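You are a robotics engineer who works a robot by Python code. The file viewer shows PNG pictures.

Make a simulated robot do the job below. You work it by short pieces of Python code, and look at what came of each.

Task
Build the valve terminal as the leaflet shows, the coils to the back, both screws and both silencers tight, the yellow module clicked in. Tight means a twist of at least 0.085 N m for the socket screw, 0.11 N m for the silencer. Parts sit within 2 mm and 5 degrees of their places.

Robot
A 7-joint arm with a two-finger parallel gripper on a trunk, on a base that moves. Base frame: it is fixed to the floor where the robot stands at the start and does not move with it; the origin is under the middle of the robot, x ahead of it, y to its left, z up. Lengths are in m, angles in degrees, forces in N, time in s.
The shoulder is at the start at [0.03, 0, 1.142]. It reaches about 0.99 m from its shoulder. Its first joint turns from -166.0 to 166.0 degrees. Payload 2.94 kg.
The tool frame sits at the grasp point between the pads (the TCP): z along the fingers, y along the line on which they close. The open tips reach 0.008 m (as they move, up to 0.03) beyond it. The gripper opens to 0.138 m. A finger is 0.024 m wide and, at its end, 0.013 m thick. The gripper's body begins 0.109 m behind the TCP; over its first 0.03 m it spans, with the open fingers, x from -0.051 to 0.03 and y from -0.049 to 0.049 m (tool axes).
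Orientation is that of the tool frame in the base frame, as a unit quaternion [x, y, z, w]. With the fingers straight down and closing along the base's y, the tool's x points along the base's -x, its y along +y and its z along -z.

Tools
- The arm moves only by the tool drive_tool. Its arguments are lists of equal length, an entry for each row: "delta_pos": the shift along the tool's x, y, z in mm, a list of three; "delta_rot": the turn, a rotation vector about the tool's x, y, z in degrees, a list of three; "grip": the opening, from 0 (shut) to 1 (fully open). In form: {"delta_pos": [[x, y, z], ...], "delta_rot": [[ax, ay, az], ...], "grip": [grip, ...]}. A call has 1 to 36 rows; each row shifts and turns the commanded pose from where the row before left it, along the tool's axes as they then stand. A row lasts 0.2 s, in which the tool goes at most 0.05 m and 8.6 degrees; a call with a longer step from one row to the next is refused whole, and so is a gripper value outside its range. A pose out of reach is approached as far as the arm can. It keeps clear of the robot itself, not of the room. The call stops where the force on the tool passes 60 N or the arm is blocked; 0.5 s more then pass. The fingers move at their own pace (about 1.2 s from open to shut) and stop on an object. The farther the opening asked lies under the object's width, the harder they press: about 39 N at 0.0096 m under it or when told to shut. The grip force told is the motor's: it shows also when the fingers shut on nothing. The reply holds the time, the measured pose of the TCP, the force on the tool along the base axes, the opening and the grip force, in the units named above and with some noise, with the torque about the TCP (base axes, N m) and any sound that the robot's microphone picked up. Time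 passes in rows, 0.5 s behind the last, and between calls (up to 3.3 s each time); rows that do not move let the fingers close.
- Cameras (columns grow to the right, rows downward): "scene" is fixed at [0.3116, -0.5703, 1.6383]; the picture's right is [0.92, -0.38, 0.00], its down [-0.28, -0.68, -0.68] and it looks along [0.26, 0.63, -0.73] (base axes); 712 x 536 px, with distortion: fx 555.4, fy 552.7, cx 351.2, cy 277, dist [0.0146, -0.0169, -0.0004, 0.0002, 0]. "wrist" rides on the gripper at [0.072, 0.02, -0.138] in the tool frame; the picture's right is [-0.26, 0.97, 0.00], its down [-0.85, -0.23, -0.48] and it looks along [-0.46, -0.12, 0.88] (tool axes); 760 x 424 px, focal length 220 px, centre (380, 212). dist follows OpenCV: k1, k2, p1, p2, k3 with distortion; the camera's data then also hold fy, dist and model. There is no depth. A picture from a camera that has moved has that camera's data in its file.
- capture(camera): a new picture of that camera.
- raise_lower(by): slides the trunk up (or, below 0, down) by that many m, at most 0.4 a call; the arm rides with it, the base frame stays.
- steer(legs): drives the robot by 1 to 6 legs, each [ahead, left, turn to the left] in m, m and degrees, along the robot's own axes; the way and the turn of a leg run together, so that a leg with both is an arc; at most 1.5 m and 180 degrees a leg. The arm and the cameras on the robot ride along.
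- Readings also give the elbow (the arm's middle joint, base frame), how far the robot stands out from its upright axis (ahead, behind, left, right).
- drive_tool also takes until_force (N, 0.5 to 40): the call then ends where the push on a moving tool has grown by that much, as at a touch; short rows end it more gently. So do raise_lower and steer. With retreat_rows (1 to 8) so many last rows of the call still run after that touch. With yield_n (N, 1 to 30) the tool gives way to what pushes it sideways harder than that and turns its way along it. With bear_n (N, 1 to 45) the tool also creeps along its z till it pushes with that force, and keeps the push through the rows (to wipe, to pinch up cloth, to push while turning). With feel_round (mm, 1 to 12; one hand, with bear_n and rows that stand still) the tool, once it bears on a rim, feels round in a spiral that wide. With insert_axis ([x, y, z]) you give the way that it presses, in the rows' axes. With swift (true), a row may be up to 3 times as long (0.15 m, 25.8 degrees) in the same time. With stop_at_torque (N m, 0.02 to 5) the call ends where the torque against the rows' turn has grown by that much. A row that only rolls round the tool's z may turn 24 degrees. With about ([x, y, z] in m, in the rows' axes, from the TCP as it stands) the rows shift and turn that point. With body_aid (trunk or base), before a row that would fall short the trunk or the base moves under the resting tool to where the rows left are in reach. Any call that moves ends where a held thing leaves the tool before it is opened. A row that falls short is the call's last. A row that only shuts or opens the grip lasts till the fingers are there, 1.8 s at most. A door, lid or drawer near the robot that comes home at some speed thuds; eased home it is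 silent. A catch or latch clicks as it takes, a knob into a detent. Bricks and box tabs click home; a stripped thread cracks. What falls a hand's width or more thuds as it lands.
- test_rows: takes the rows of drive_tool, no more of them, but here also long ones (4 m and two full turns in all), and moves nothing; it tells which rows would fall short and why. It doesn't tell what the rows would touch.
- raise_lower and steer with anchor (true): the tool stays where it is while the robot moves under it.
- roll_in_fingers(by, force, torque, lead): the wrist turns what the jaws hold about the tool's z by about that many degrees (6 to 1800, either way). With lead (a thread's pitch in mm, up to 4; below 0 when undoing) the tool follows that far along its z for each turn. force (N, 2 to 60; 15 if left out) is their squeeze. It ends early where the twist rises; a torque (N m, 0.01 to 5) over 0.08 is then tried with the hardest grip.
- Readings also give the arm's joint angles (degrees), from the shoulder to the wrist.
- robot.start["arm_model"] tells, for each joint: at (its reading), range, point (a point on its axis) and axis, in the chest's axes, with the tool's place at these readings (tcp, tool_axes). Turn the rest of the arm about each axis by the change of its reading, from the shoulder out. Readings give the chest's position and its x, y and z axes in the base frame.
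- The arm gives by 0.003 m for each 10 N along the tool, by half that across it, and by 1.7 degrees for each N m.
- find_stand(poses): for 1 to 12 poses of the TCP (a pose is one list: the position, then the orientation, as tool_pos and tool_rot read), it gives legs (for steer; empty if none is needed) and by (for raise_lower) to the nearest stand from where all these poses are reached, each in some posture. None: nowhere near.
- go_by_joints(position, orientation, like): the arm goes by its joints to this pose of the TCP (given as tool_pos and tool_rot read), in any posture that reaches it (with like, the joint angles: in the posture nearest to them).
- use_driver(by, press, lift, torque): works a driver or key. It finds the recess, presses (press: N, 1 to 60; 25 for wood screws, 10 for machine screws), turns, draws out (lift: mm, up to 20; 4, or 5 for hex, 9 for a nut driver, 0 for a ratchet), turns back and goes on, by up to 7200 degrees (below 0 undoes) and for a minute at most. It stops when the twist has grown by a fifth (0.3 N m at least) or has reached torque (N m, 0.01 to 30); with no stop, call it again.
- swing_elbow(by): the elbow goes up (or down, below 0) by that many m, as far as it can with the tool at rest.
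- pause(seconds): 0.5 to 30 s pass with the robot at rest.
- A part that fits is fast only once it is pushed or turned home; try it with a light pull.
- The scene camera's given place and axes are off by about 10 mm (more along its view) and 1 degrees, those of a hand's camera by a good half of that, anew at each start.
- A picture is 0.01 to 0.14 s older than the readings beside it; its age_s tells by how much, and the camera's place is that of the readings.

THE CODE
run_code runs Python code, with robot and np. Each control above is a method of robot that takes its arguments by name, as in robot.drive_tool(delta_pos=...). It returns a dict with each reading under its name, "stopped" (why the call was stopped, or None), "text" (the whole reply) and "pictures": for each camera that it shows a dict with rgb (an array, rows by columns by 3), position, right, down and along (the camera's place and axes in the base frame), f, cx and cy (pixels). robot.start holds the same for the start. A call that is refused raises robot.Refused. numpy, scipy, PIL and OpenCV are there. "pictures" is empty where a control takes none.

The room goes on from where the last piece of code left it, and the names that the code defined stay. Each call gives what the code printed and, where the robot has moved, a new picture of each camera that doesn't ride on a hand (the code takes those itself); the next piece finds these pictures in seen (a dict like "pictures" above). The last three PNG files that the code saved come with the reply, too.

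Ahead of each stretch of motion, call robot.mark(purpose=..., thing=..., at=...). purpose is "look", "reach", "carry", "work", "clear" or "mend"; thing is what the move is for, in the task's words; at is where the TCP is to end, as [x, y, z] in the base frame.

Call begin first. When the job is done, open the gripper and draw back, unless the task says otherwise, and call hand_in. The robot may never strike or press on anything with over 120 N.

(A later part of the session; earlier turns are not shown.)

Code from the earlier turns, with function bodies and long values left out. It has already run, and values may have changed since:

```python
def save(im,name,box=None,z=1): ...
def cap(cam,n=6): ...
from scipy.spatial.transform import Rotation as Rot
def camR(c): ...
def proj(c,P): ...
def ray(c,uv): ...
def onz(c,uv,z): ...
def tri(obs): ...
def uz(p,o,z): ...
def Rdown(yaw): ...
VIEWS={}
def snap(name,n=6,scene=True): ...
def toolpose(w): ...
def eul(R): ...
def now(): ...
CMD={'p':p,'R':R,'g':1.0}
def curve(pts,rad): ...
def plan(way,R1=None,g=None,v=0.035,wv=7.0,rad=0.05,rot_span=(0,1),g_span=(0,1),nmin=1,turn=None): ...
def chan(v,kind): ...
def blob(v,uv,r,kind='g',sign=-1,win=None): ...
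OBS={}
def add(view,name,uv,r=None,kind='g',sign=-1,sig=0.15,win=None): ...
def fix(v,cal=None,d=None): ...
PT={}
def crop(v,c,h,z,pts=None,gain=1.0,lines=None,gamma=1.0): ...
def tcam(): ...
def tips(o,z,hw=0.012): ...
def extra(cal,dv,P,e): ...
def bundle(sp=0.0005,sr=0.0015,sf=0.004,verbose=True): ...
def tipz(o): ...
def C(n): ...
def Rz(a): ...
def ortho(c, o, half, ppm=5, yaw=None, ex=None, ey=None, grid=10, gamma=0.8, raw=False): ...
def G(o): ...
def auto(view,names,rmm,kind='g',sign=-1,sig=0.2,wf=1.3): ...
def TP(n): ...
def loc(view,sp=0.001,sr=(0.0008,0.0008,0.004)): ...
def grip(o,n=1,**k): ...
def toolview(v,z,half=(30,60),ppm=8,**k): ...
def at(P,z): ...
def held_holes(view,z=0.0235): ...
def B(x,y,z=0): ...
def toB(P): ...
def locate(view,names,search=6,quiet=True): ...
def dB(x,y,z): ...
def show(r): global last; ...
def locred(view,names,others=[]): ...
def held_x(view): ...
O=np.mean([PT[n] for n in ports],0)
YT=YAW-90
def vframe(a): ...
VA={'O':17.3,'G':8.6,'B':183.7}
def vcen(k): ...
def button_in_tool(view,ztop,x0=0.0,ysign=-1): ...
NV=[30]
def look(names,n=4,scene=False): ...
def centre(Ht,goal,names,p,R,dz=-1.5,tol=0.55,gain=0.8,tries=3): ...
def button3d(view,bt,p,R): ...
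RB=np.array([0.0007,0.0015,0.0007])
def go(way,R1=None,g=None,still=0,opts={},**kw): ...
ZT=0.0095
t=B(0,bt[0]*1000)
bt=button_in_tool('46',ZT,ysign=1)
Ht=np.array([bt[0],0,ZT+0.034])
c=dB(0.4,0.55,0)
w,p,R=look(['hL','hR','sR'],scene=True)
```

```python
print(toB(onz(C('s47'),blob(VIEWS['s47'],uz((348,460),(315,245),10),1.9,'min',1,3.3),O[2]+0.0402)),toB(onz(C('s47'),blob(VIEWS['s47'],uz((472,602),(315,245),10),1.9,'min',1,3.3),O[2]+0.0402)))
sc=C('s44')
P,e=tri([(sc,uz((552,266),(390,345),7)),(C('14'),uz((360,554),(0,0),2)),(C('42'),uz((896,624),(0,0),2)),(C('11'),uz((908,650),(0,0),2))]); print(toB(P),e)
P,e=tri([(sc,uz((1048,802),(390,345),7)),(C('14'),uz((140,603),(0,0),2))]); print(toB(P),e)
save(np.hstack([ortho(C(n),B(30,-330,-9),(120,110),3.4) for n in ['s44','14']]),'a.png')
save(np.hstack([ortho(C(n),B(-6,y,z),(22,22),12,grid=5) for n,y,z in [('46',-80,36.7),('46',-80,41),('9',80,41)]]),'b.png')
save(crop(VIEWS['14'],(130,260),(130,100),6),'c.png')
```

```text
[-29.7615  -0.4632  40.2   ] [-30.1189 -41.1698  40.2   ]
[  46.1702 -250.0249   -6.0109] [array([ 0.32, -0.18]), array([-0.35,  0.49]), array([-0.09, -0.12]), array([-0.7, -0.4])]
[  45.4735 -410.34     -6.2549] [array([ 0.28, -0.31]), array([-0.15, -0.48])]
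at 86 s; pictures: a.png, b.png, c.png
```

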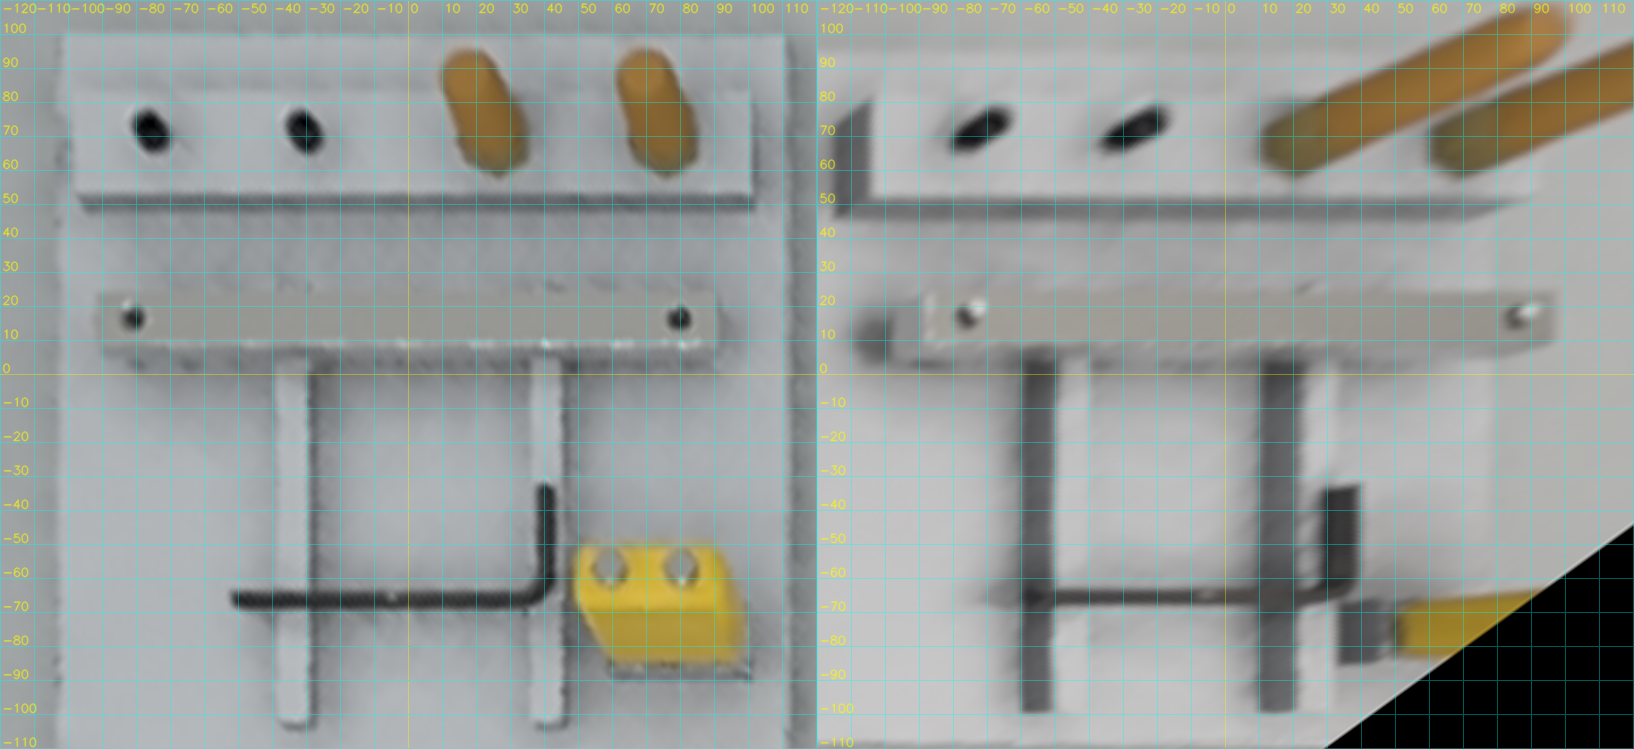

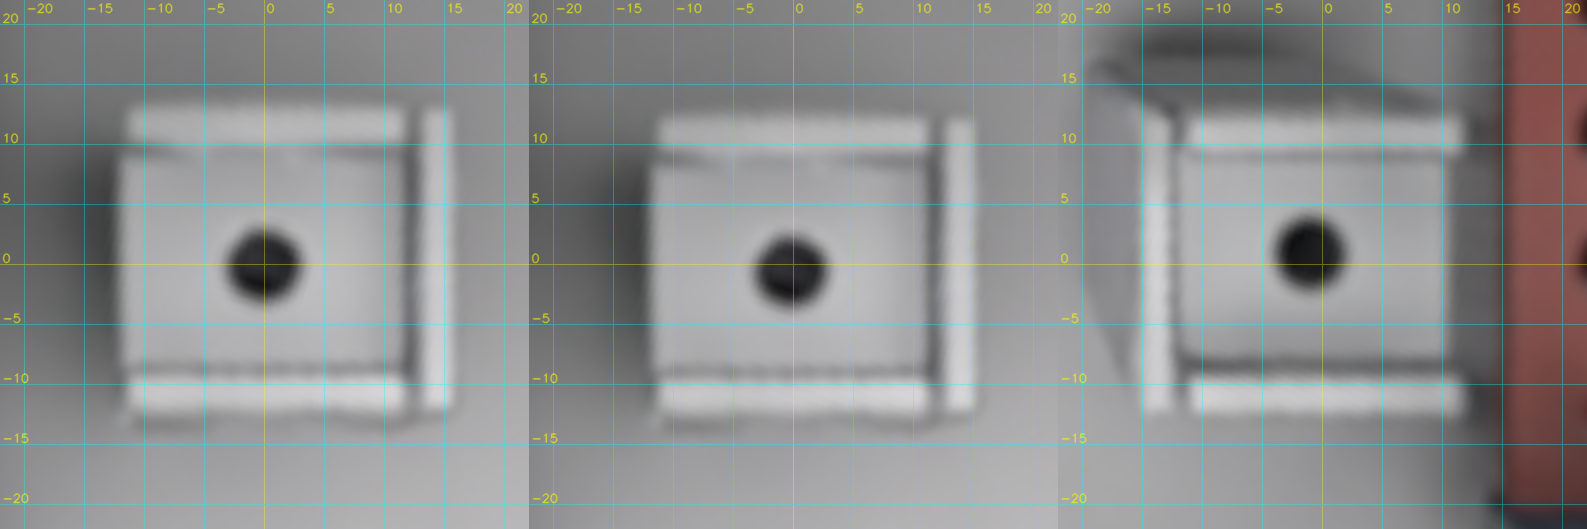

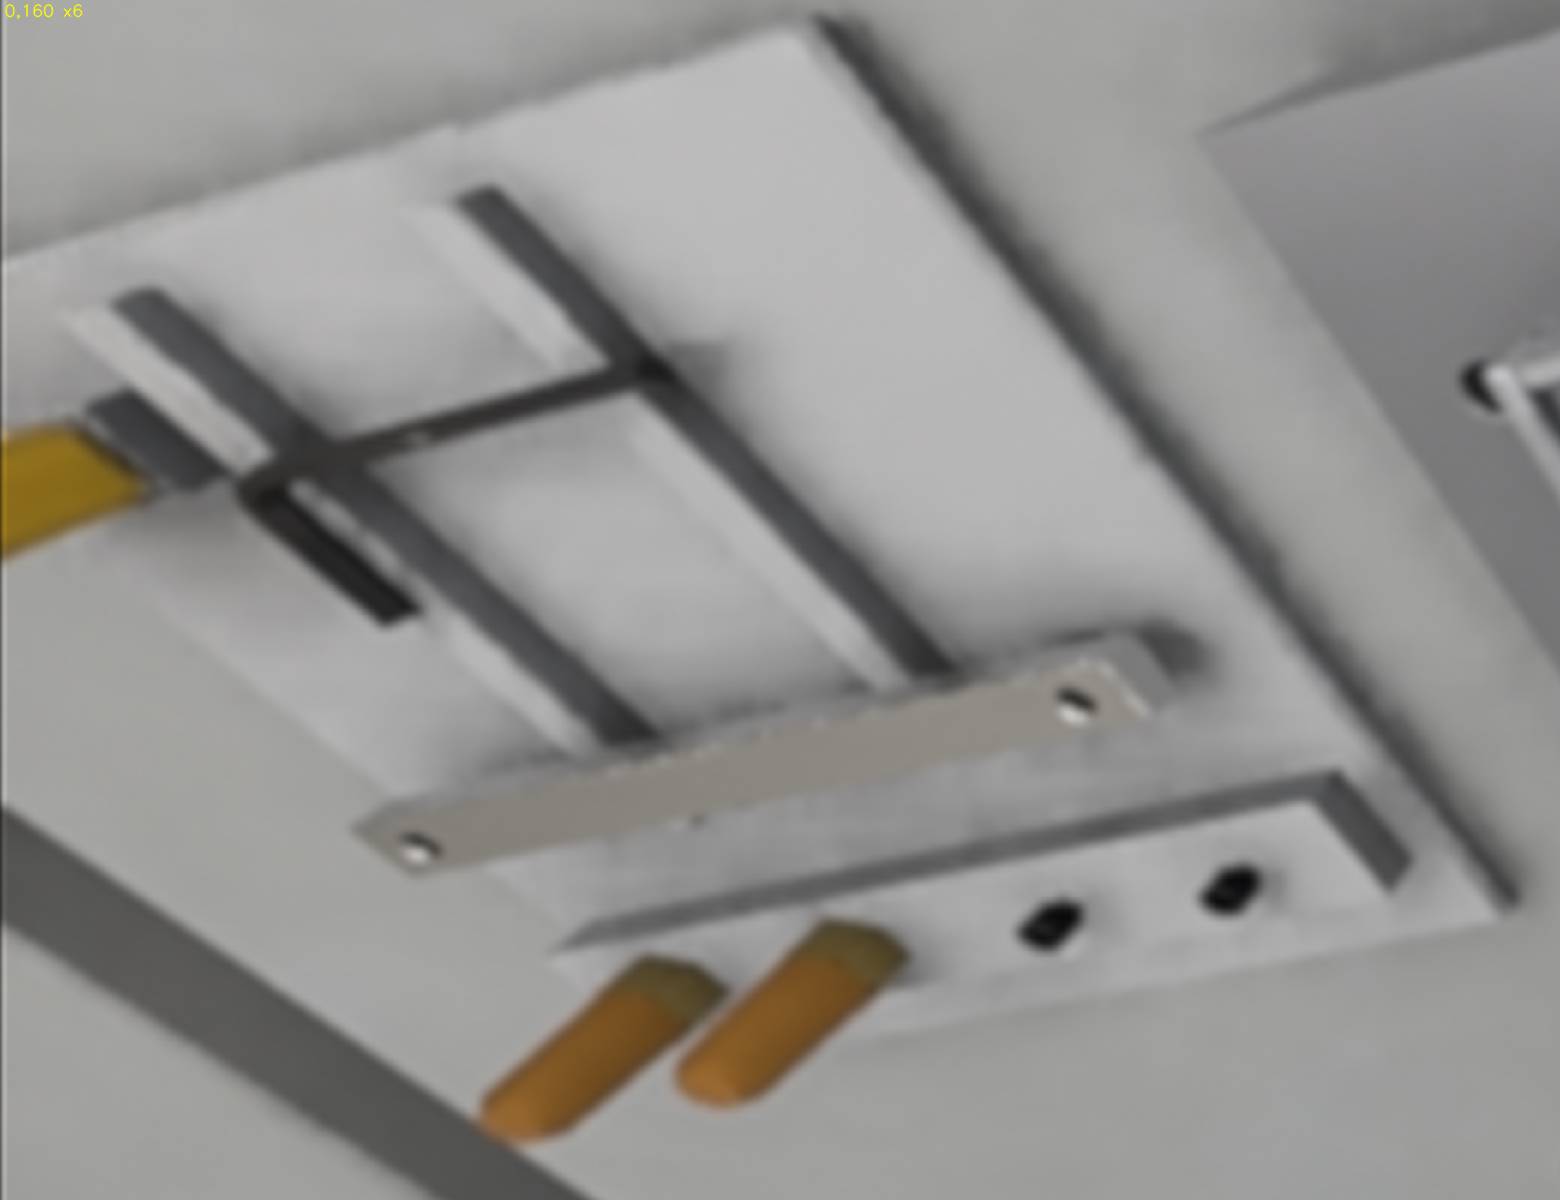

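```python
robot.mark(purpose='clear',thing='blue valve',at=list(at(CMD['p'],0.96)))
grip(0.091)
t=B(45.8,-350.2)
robot.mark(purpose='reach',thing='clamp bar',at=list(at(t,0.868)))
go([at(CMD['p'],0.972),at(t,0.955),at(t,0.886)],g=G(0.030),rad=0.025,still=1,g_span=(0.35,0.8)); w=snap('48',6)
save(w,'a.png',None,2); save(ortho(C('48'),B(45.8,-350.2,-5.5),(110,70),6),'b.png'); save(crop(VIEWS['s48'],(365,290),(50,45),10),'c.png')
```

```text
t 86.1 pos [0.5975, 0.0563, 0.8932] yaw,ty,tx [100.23  -0.18  -0.15] F [0.2, 0.2, -0.1] M [0.0, 0.01, -0.02] open 0.0912 gf 0.2 j7 -75.0
   > mean force: [-0.44, -0.16, -0.17]
t 90.3 pos [0.7038, -0.2811, 0.886] yaw,ty,tx [100.07   0.    -0.  ] F [-0.4, 0.4, -0.3] M [-0.01, -0.01, 0.02] open 0.0299 gf 0.0 j7 -118.7
  rows 19 cmd [ 704.3 -278.8  886. ]
at 90 s; pictures: scene, a.png, b.png, c.png
```

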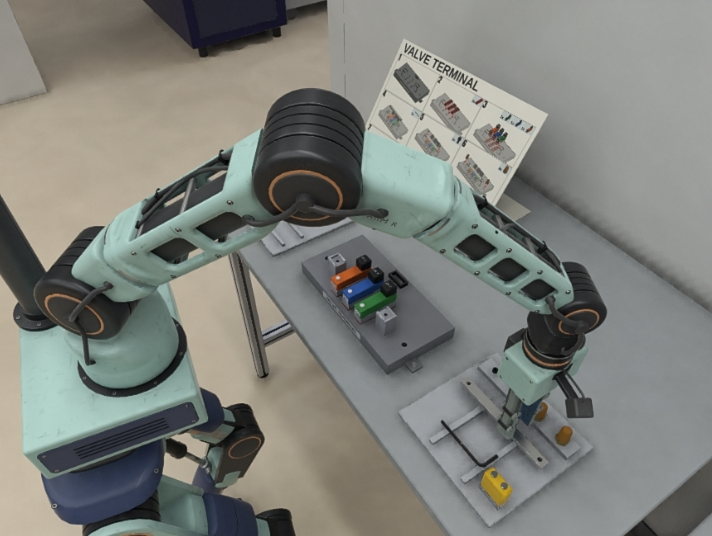

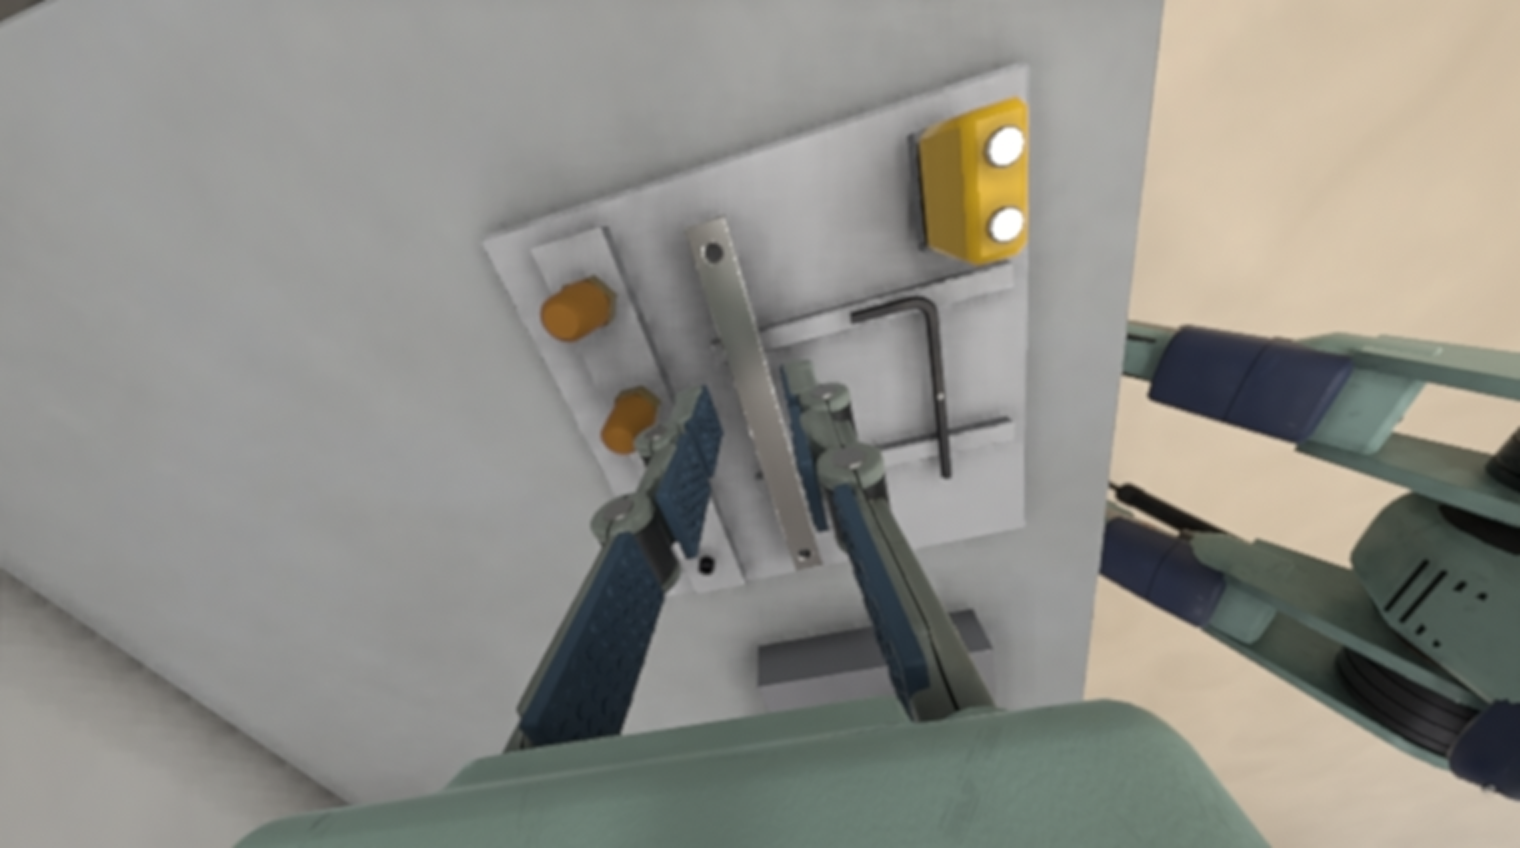

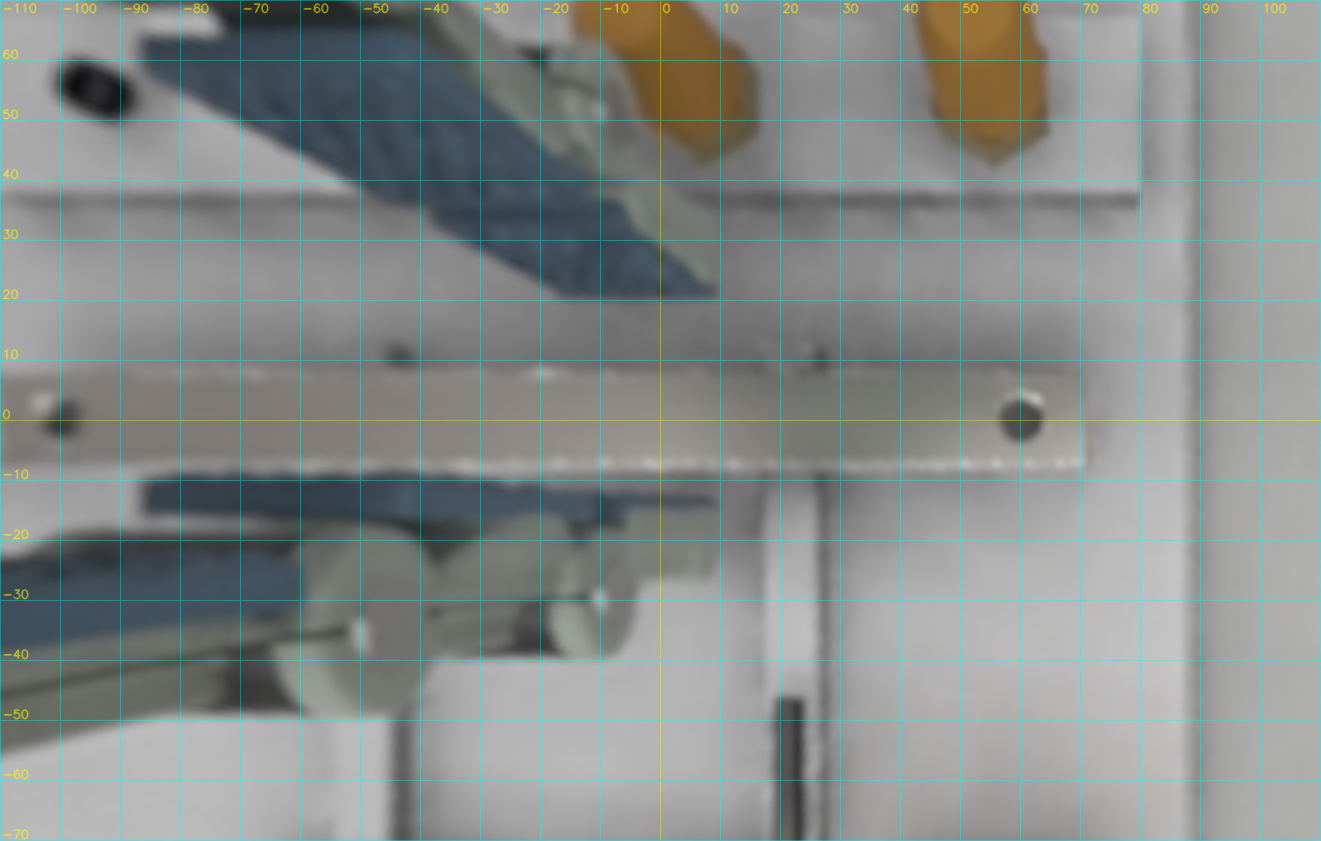

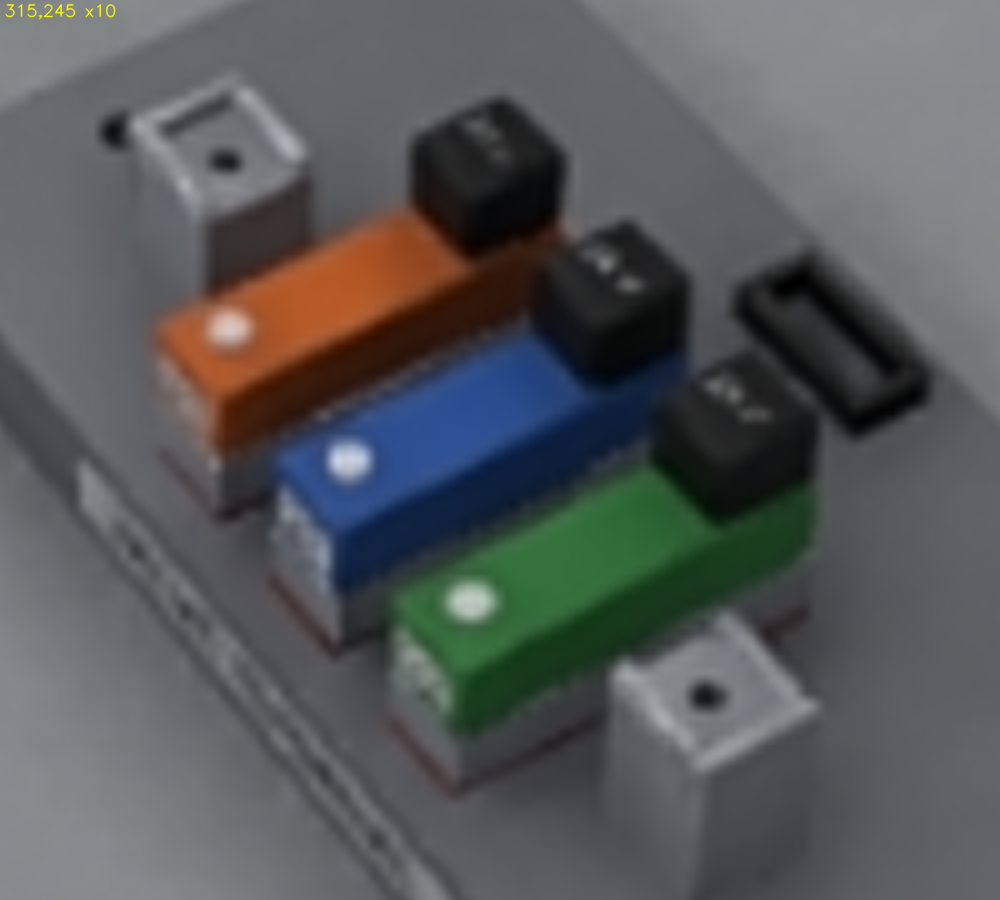

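```python
def height(c,top,bot,ztop):
    P=onz(c,top,ztop); zs=np.linspace(0,0.03,301); d=[np.linalg.norm(proj(c,P-[0,0,z])[0]-bot) for z in zs]; return zs[np.argmin(d)]*1000,min(d)
print('bar',height(C('14'),uz((1093,660),(0,160),6),uz((1130,632),(0,160),6),O[2]-0.0055),height(C('14'),uz((1147,715),(0,160),6),uz((1177,688),(0,160),6),O[2]-0.0055))
print('rack',height(C('14'),uz((1310,802),(0,160),6),uz((1338,770),(0,160),6),O[2]-0.0095))
sc=C('s44')
for nm,us,uw in [('m1',(730,904),(1005,225)),('m2',(800,986),(1005,146)),('siltop2',(1244,594),(562,320)),('siltop1',(1070,426),(620,436)),('barR',(1048,802),(714,252)),('barL',(552,266),(804,555)),('trayBR',(1422,714),(484,243)),('trayFR',(697,1265),(1028,63)),('rackFR',(1240,790),(601,227)),('rackBR',(1337,716),(531,250))]:
    P,e=tri([(sc,uz(us,(390,345),7)),(C('48'),uz(uw,(0,0),2))]); print(nm,toB(P).round(1),e)
save(np.vstack([ortho(C(n),B(46,-239.2,-5.5),(25,20),14,ex=dB(1000,0,0),ey=[0,0,1],grid=5) for n in ['11','42']]),'a.png')
save(ortho(C('14'),B(38,-270,-5.5),(45,20),14,ex=dB(0,-1000,0),ey=[0,0,1],grid=5),'b.png')
```

```text
bar (np.float64(8.4), np.float64(0.5175689536872768)) (np.float64(7.5), np.float64(0.2051991876171085))
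rack (np.float64(8.7), np.float64(0.179495919671746))
m1 [ -44.8 -397.9   30.6] [array([-0.08, -0.09]), array([ 0.  , -0.21])]
m2 [ -45.  -418.2   30.9] [array([0.03, 0.04]), array([0.07, 0.16])]
siltop2 [ 100.6 -405.4   20.6] [array([ 0.04, -0.01]), array([0.11, 0.08])]
siltop1 [ 103.1 -354.2   15. ] [array([-0.05,  0.07]), array([-0.12,  0.17])]
barR [  45.9 -410.1   -8.3] [array([0.04, 0.03]), array([0.08, 0.13])]
barL [  46.1 -249.5   -6. ] [array([ 0.08, -0.39]), array([ 0.3 , -0.49])]
trayBR [ 140.1 -437.8  -24.8] [array([ 0.08, -0.09]), array([ 0.24, -0.02])]
trayFR [ -78.5 -438.7  -22.8] [array([0.24, 0.22]), array([0.21, 0.66])]
rackFR [  86.4 -429.9  -14.5] [array([0.21, 0.02]), array([0.4 , 0.25])]
rackBR [ 116.6 -429.7  -13.3] [array([ 0.08, -0.04]), array([0.21, 0.04])]
at 90 s; pictures: a.png, b.png
```

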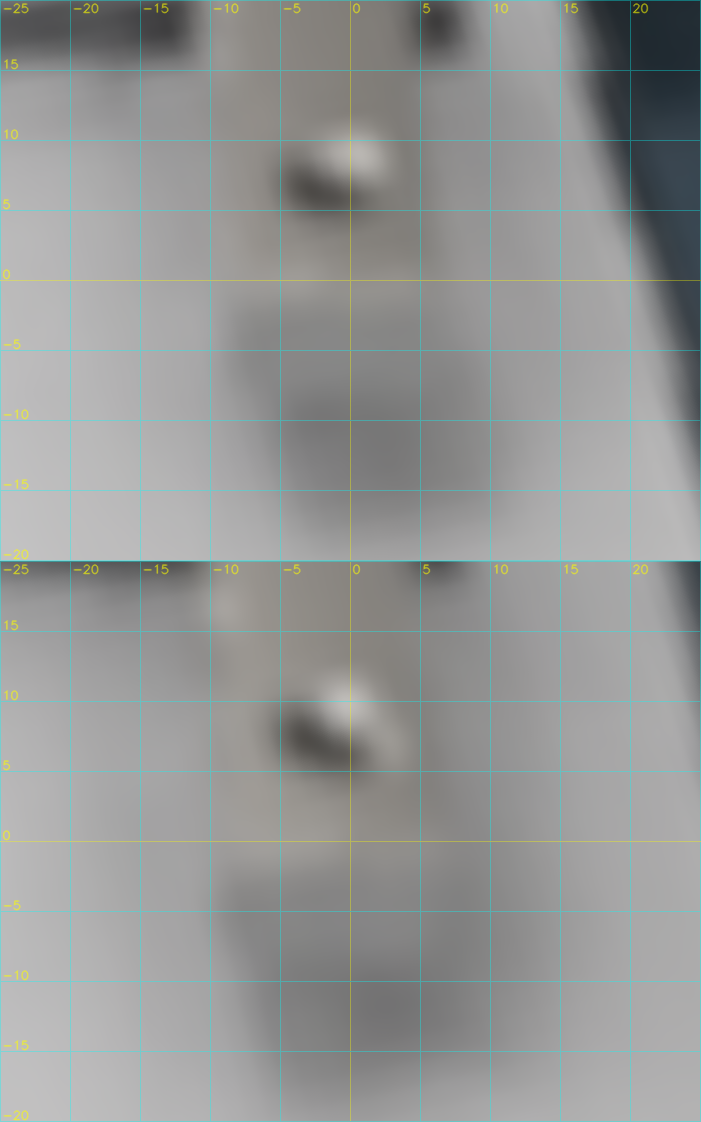

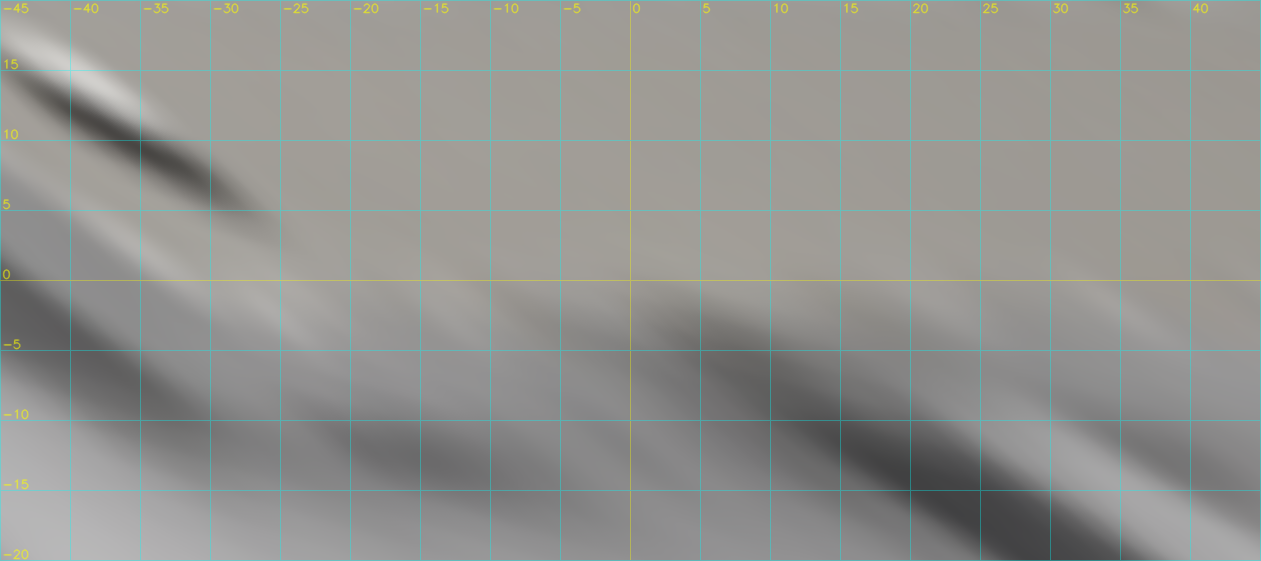

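```python
p,R=TP('48'); print(toB(p),p-CMD['p'])
go(CMD['p']+np.array([0,0,-0.0199]),g=G(0.023),v=0.008)
grip(0.007); w=snap('49',6)
save(w,'a.png',None,2)
c=tcam(); c['f32']=w['f32']; save(ortho(c,[-0.02,0,0.0236],(100,25),7.5,ex=[1,0,0],ey=[0,-1,0]),'b.png'); save(crop(VIEWS['s49'],(510,420),(50,55),10),'c.png')
```

```text
[  47.113  -352.7901   37.8292] [ 0.0017 -0.0023  0.0006]
t 91.4 pos [0.7041, -0.2797, 0.8657] yaw,ty,tx [100.07   0.    -0.  ] F [-0.6, -0.3, -1.2] M [0.02, -0.02, 0.01] open 0.0232 gf 0.1 j7 -118.2
  rows 4 cmd [ 704.3 -278.8  866.1]
t 92.2 pos [0.7041, -0.2798, 0.8657] yaw,ty,tx [100.07   0.    -0.  ] F [0.0, -0.7, 0.4] M [-0.02, 0.02, 0.06] open 0.016 gf 35.6 j7 -118.2
   > mean force: [-0.5, 0.04, -0.1]
at 92 s; pictures: scene, a.png, b.png, c.png
```

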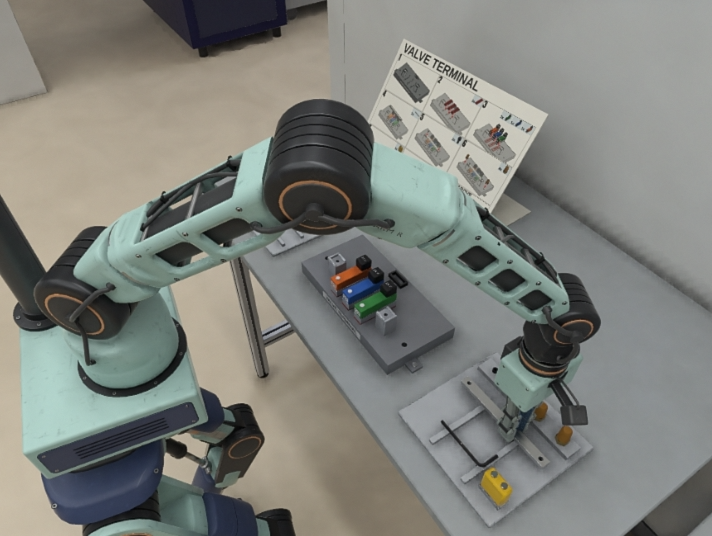

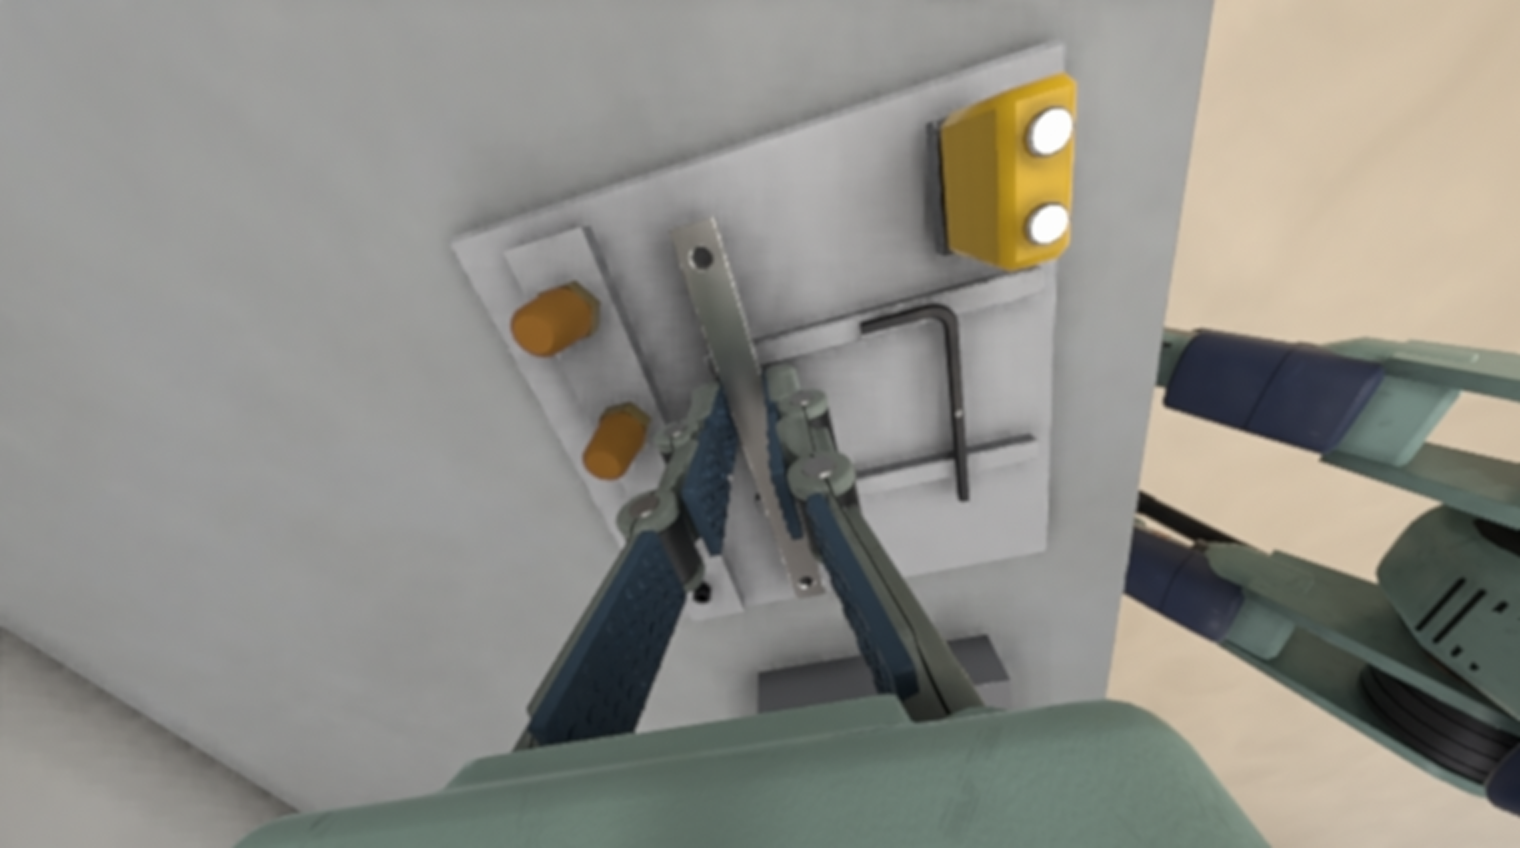

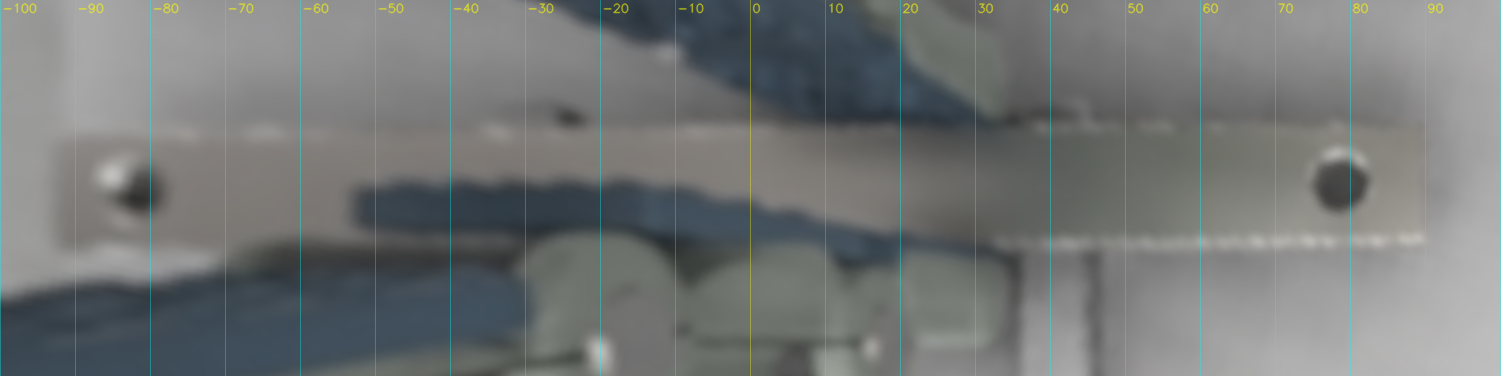

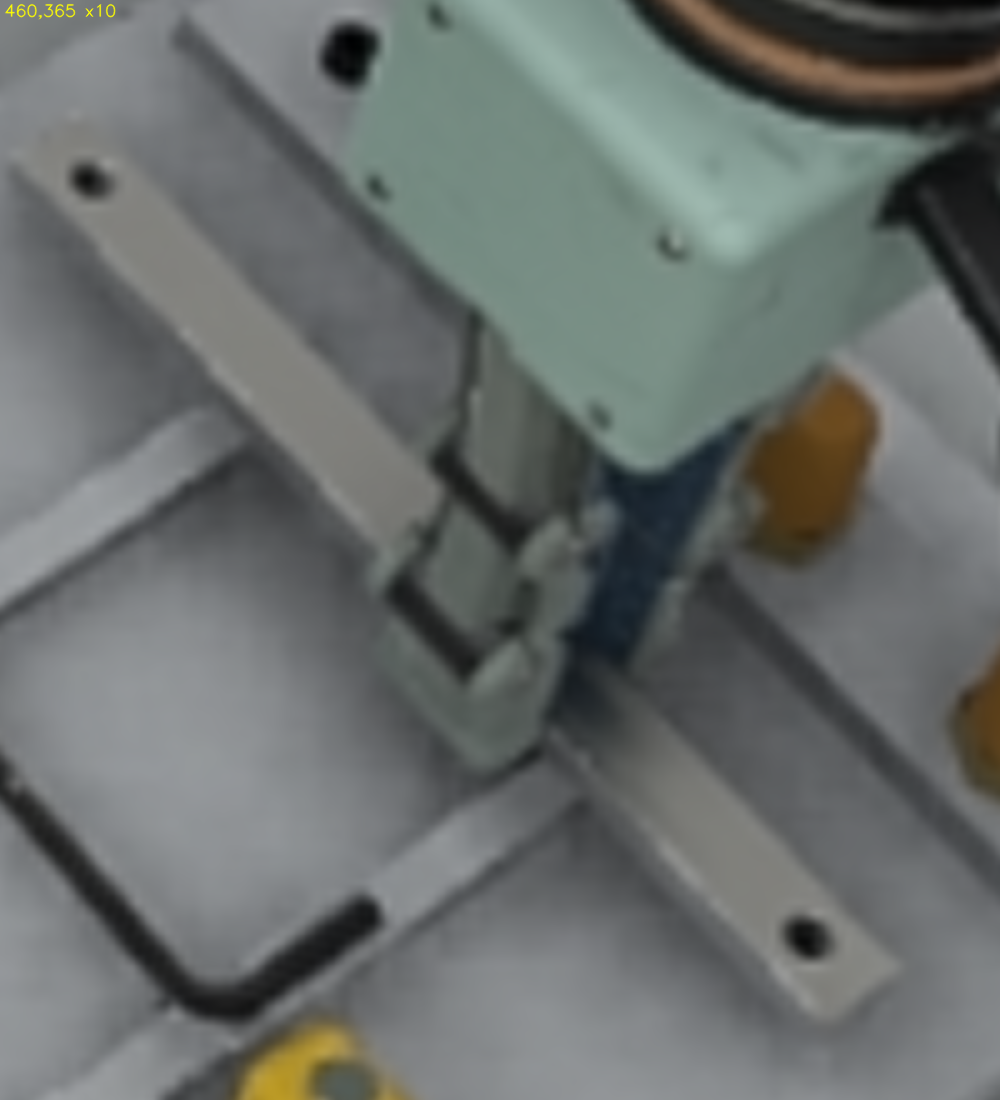

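```python
HB=np.array([[0.0586,-0.0005,0.0231],[-0.1014,0.0007,0.0231]])
Rb=Rdown(YT+180-0.43); print(toB(O+Rb.apply(HB)))
t=B(-6.1,0)-Rb.apply(HB.mean(0))
robot.mark(purpose='carry',thing='clamp bar',at=list(at(t,0.917)))
go([at(CMD['p'],0.96),at(t,0.96),at(t,0.9275)],Rb,rad=0.035,still=1); w=snap('50',6)
save(w,'a.png',None,2)
c=tcam(); c['f32']=w['f32']; save(ortho(c,[-0.02,0,0.0236],(100,25),7.5,ex=[1,0,0],ey=[0,-1,0]),'b.png'); save(crop(VIEWS['s50'],(365,285),(50,50),10),'c.png')
```

```text
[[  0.0602 -58.6021 -23.1   ]
 [  0.061  101.4024 -23.1   ]]
t 96.0 pos [0.5945, 0.035, 0.9278] yaw,ty,tx [99.66  0.07 -0.09] F [0.6, -0.6, -1.6] M [-0.05, 0.0, 0.01] open 0.016 gf 35.4 j7 -79.6
  rows 17 cmd [595.5  35.8 927.5]
at 96 s; pictures: scene, a.png, b.png, c.png
```

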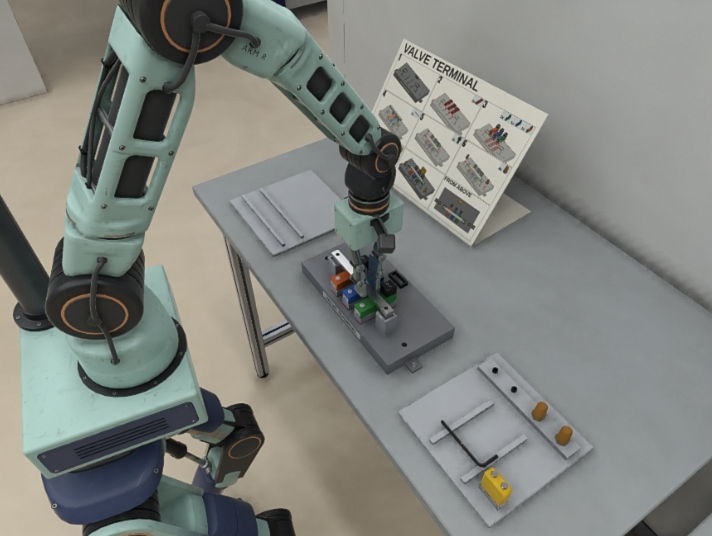

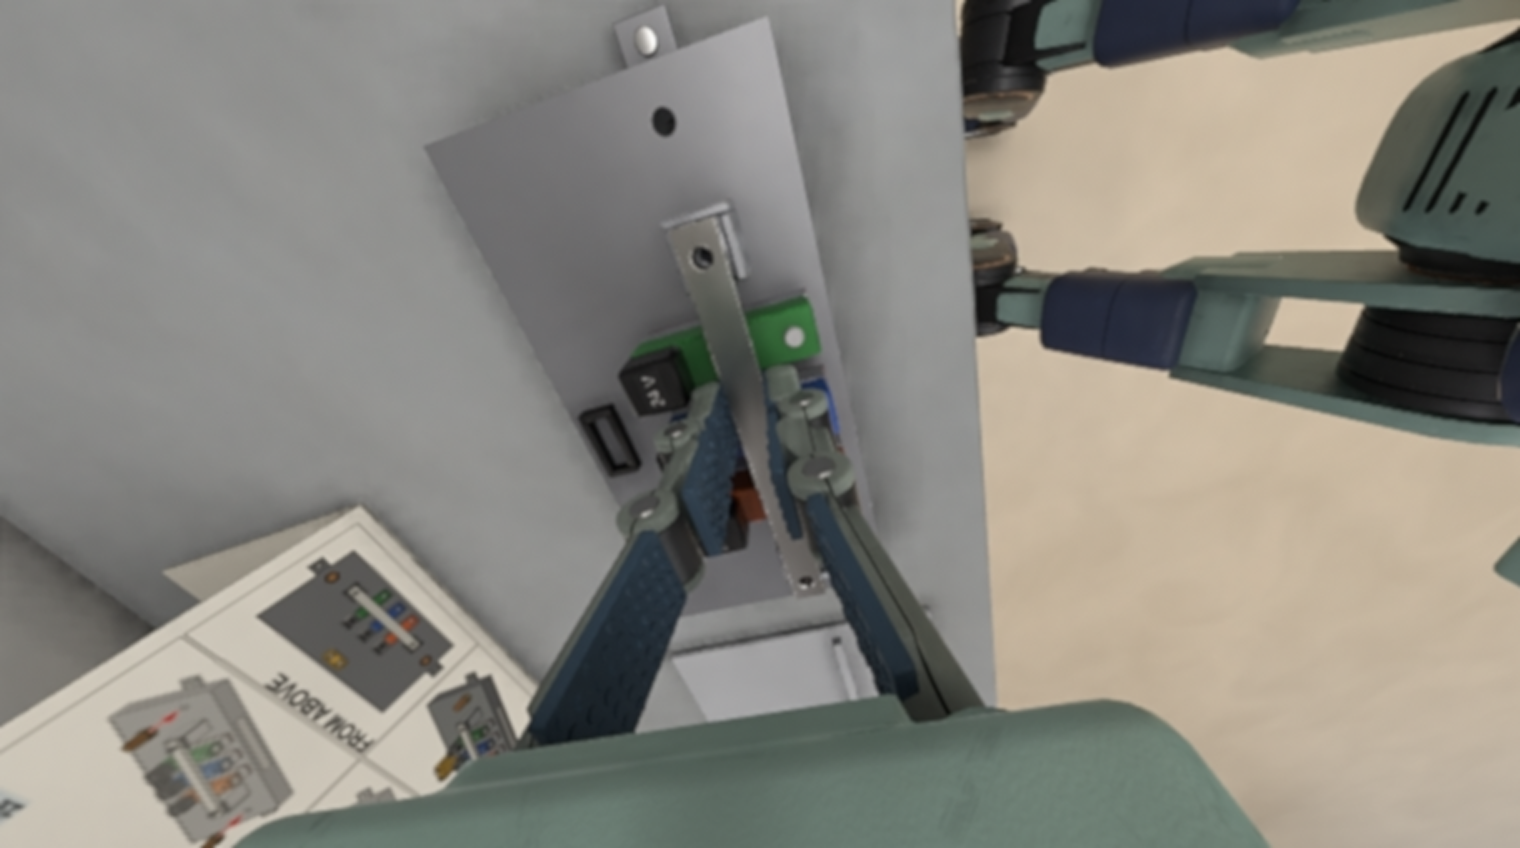

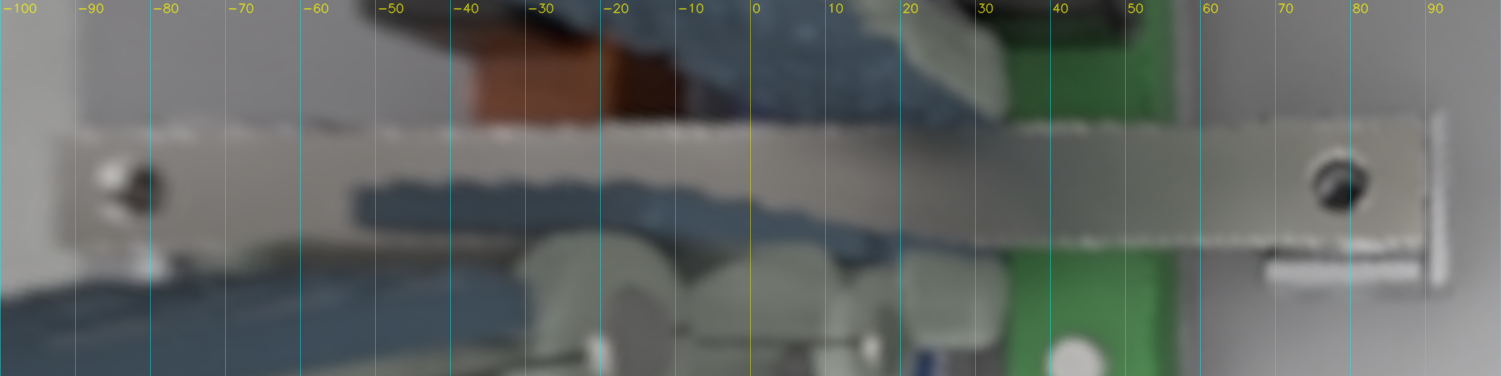

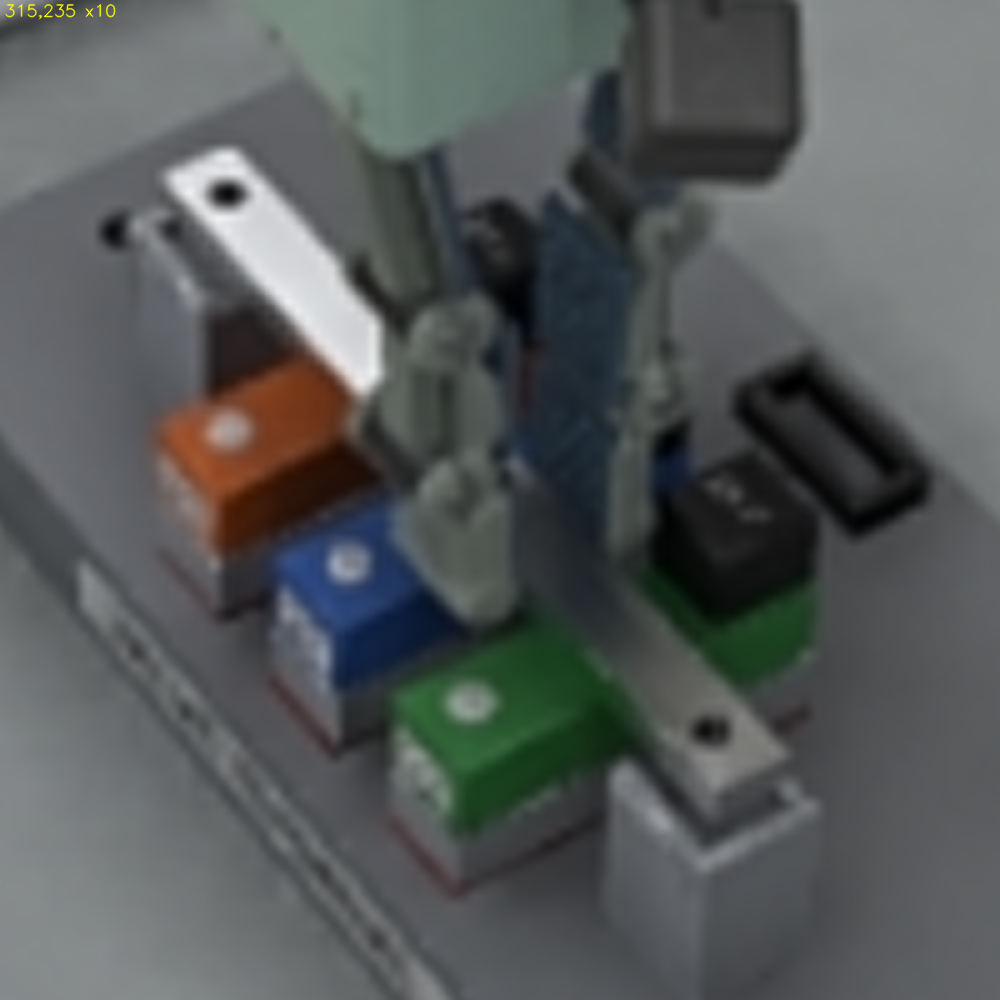

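```python
for nm,y,vs in [('BG',-40,['46','47']),('BO',40,['42','46','47'])]:
    PT[nm]=B(-30,y,40.2)
    for v in vs: auto(v,[nm],4,'min',1,0.15,wf=1.1)
    OBS['s48',nm]=(blob(VIEWS['s48'],proj(C('s48'),PT[nm])[0],1.9,'min',1,3.5),0.2)
    P,e=tri([(C(v),OBS[v,nm][0]) for v in vs+['s48']]); PT[nm]=P; print(nm,toB(P),e)
p,R=locate('50',['sR']); auto('50',['BG'],4,'min',1,0.15,wf=1.1); p,R=loc('50',sp=0.001,sr=(.001,.001,.003))
HB=np.array([[0.0586,-0.0004,0.0231],[-0.1014,0.0004,0.0231]])
print(toB(p+R.apply(HB)))
for q,hh in zip([(709,731),(227,193)],HB):
    us=blob(VIEWS['s50'],uz(q,(315,235),10),1.7,'g',-1,3); P,e=tri([(C('s50'),us),(C('50'),proj(tcam(),hh)[0])]); print(toB(P),e,toB(onz(C('s50'),us,(p+R.apply(hh))[2])))
```

```text
BG [-0.33 -0.87] [ 0.21 -0.59]
BG [-0.11 -0.95] [ 0.03 -0.6 ]
BG [-29.9841 -40.4909  39.5072] [array([ 0.07, -0.01]), array([-0.18, -0.03]), array([-0.06, -0.05])]
BO [-0.21  0.92] [-0.3  -0.52]
BO [ 0.48 -0.9 ] [-0.41 -0.87]
BO [ 0.41 -0.83] [-0.33 -0.78]
BO [-30.4532  39.4571  40.0278] [array([0.02, 0.14]), array([-0.11,  0.17]), array([-0.01,  0.04]), array([-0.06,  0.02])]
used ['sR']
loc 50 [-1.3   0.19 -0.24  0.02  0.1  -0.12] rms 0.0 true [595.06  34.85 927.33] [99.76 -0.07 -0.1 ] true-cmd [-0.44 -0.95 -0.17]
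BG [ 0.49 -0.47] [-0.41 -0.36]
loc 50 [-1.1   0.4   0.01  0.04  0.37 -4.35] rms 0.06 true [595.54  35.01 927.59] [99.51 -0.05 -0.1 ] true-cmd [ 0.04 -0.79  0.09]
[[ -6.4344 -80.8255  55.8485]
 [ -5.6162  79.1741  55.5473]]
[ -6.6271 -80.7333  56.0092] [array([ 0.1 , -0.04]), array([0.28, 0.09])] [ -6.7227 -80.5332  55.8485]
[-5.6058 79.1614 55.585 ] [array([-0.01, -0.03]), array([-0.02,  0.02])] [-5.5693 79.2227 55.5473]
at 96 s; pictures: none, as the robot has not moved
```

```python
c=dB(0.0,0.55,0)
go([CMD['p']+c+dB(0,0,-2),CMD['p']+c+dB(0,0,-13.5)],Rz(0.28)*CMD['R'],v=0.003,rad=0.001,rot_span=(0,0.3),opts=dict(until_force=5)); w=snap('51',6)
p,R=locate('51',['sR']); auto('51',['BG'],4,'min',1,0.15,wf=1.1); p,R=loc('51',sp=0.001,sr=(.001,.001,.003)); print(toB(p+R.apply(HB)))
c=tcam(); c['f32']=w['f32']; save(ortho(c,[-0.02,0,0.0236],(100,25),7.5,ex=[1,0,0],ey=[0,-1,0]),'b.png'); save(crop(VIEWS['s51'],(365,285),(50,50),10,pts=proj(C('s51'),np.array([B(-6.15,80,45),B(-6.15,-80,45)]))),'c.png')
```

```text
t 97.7 pos [0.5948, 0.0359, 0.9187] yaw,ty,tx [99.82  0.13  0.56] F [0.0, -0.5, -1.6] M [-0.03, 0.01, 0.02] open 0.016 gf 35.3 j7 -80.1
   > stopped in row 6: the force on the tool changed by as much as was asked; the commanded pose now lies on the row's line, as far along as the tool got
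  rows 6 cmd [595.4  36.3 919.4]
used ['sR']
loc 51 [-1.39  1.37 -0.42  0.1   0.1   0.03] rms 0.01 true [596.06  35.91 919.31] [99.79  0.04  0.64] true-cmd [ 0.66 -0.42 -0.07]
BG [0.43 0.01] [-0.34  0.04]
loc 51 [-1.19  1.37 -0.71  0.24  0.34 -2.1 ] rms 0.04 true [596.4   35.91 919.03] [99.67  0.05  0.65] true-cmd [ 1.   -0.43 -0.36]
[[ -5.2564 -79.7821  46.5123]
 [ -4.8777  80.2092  48.3201]]
at 98 s; pictures: scene, b.png, c.png
```

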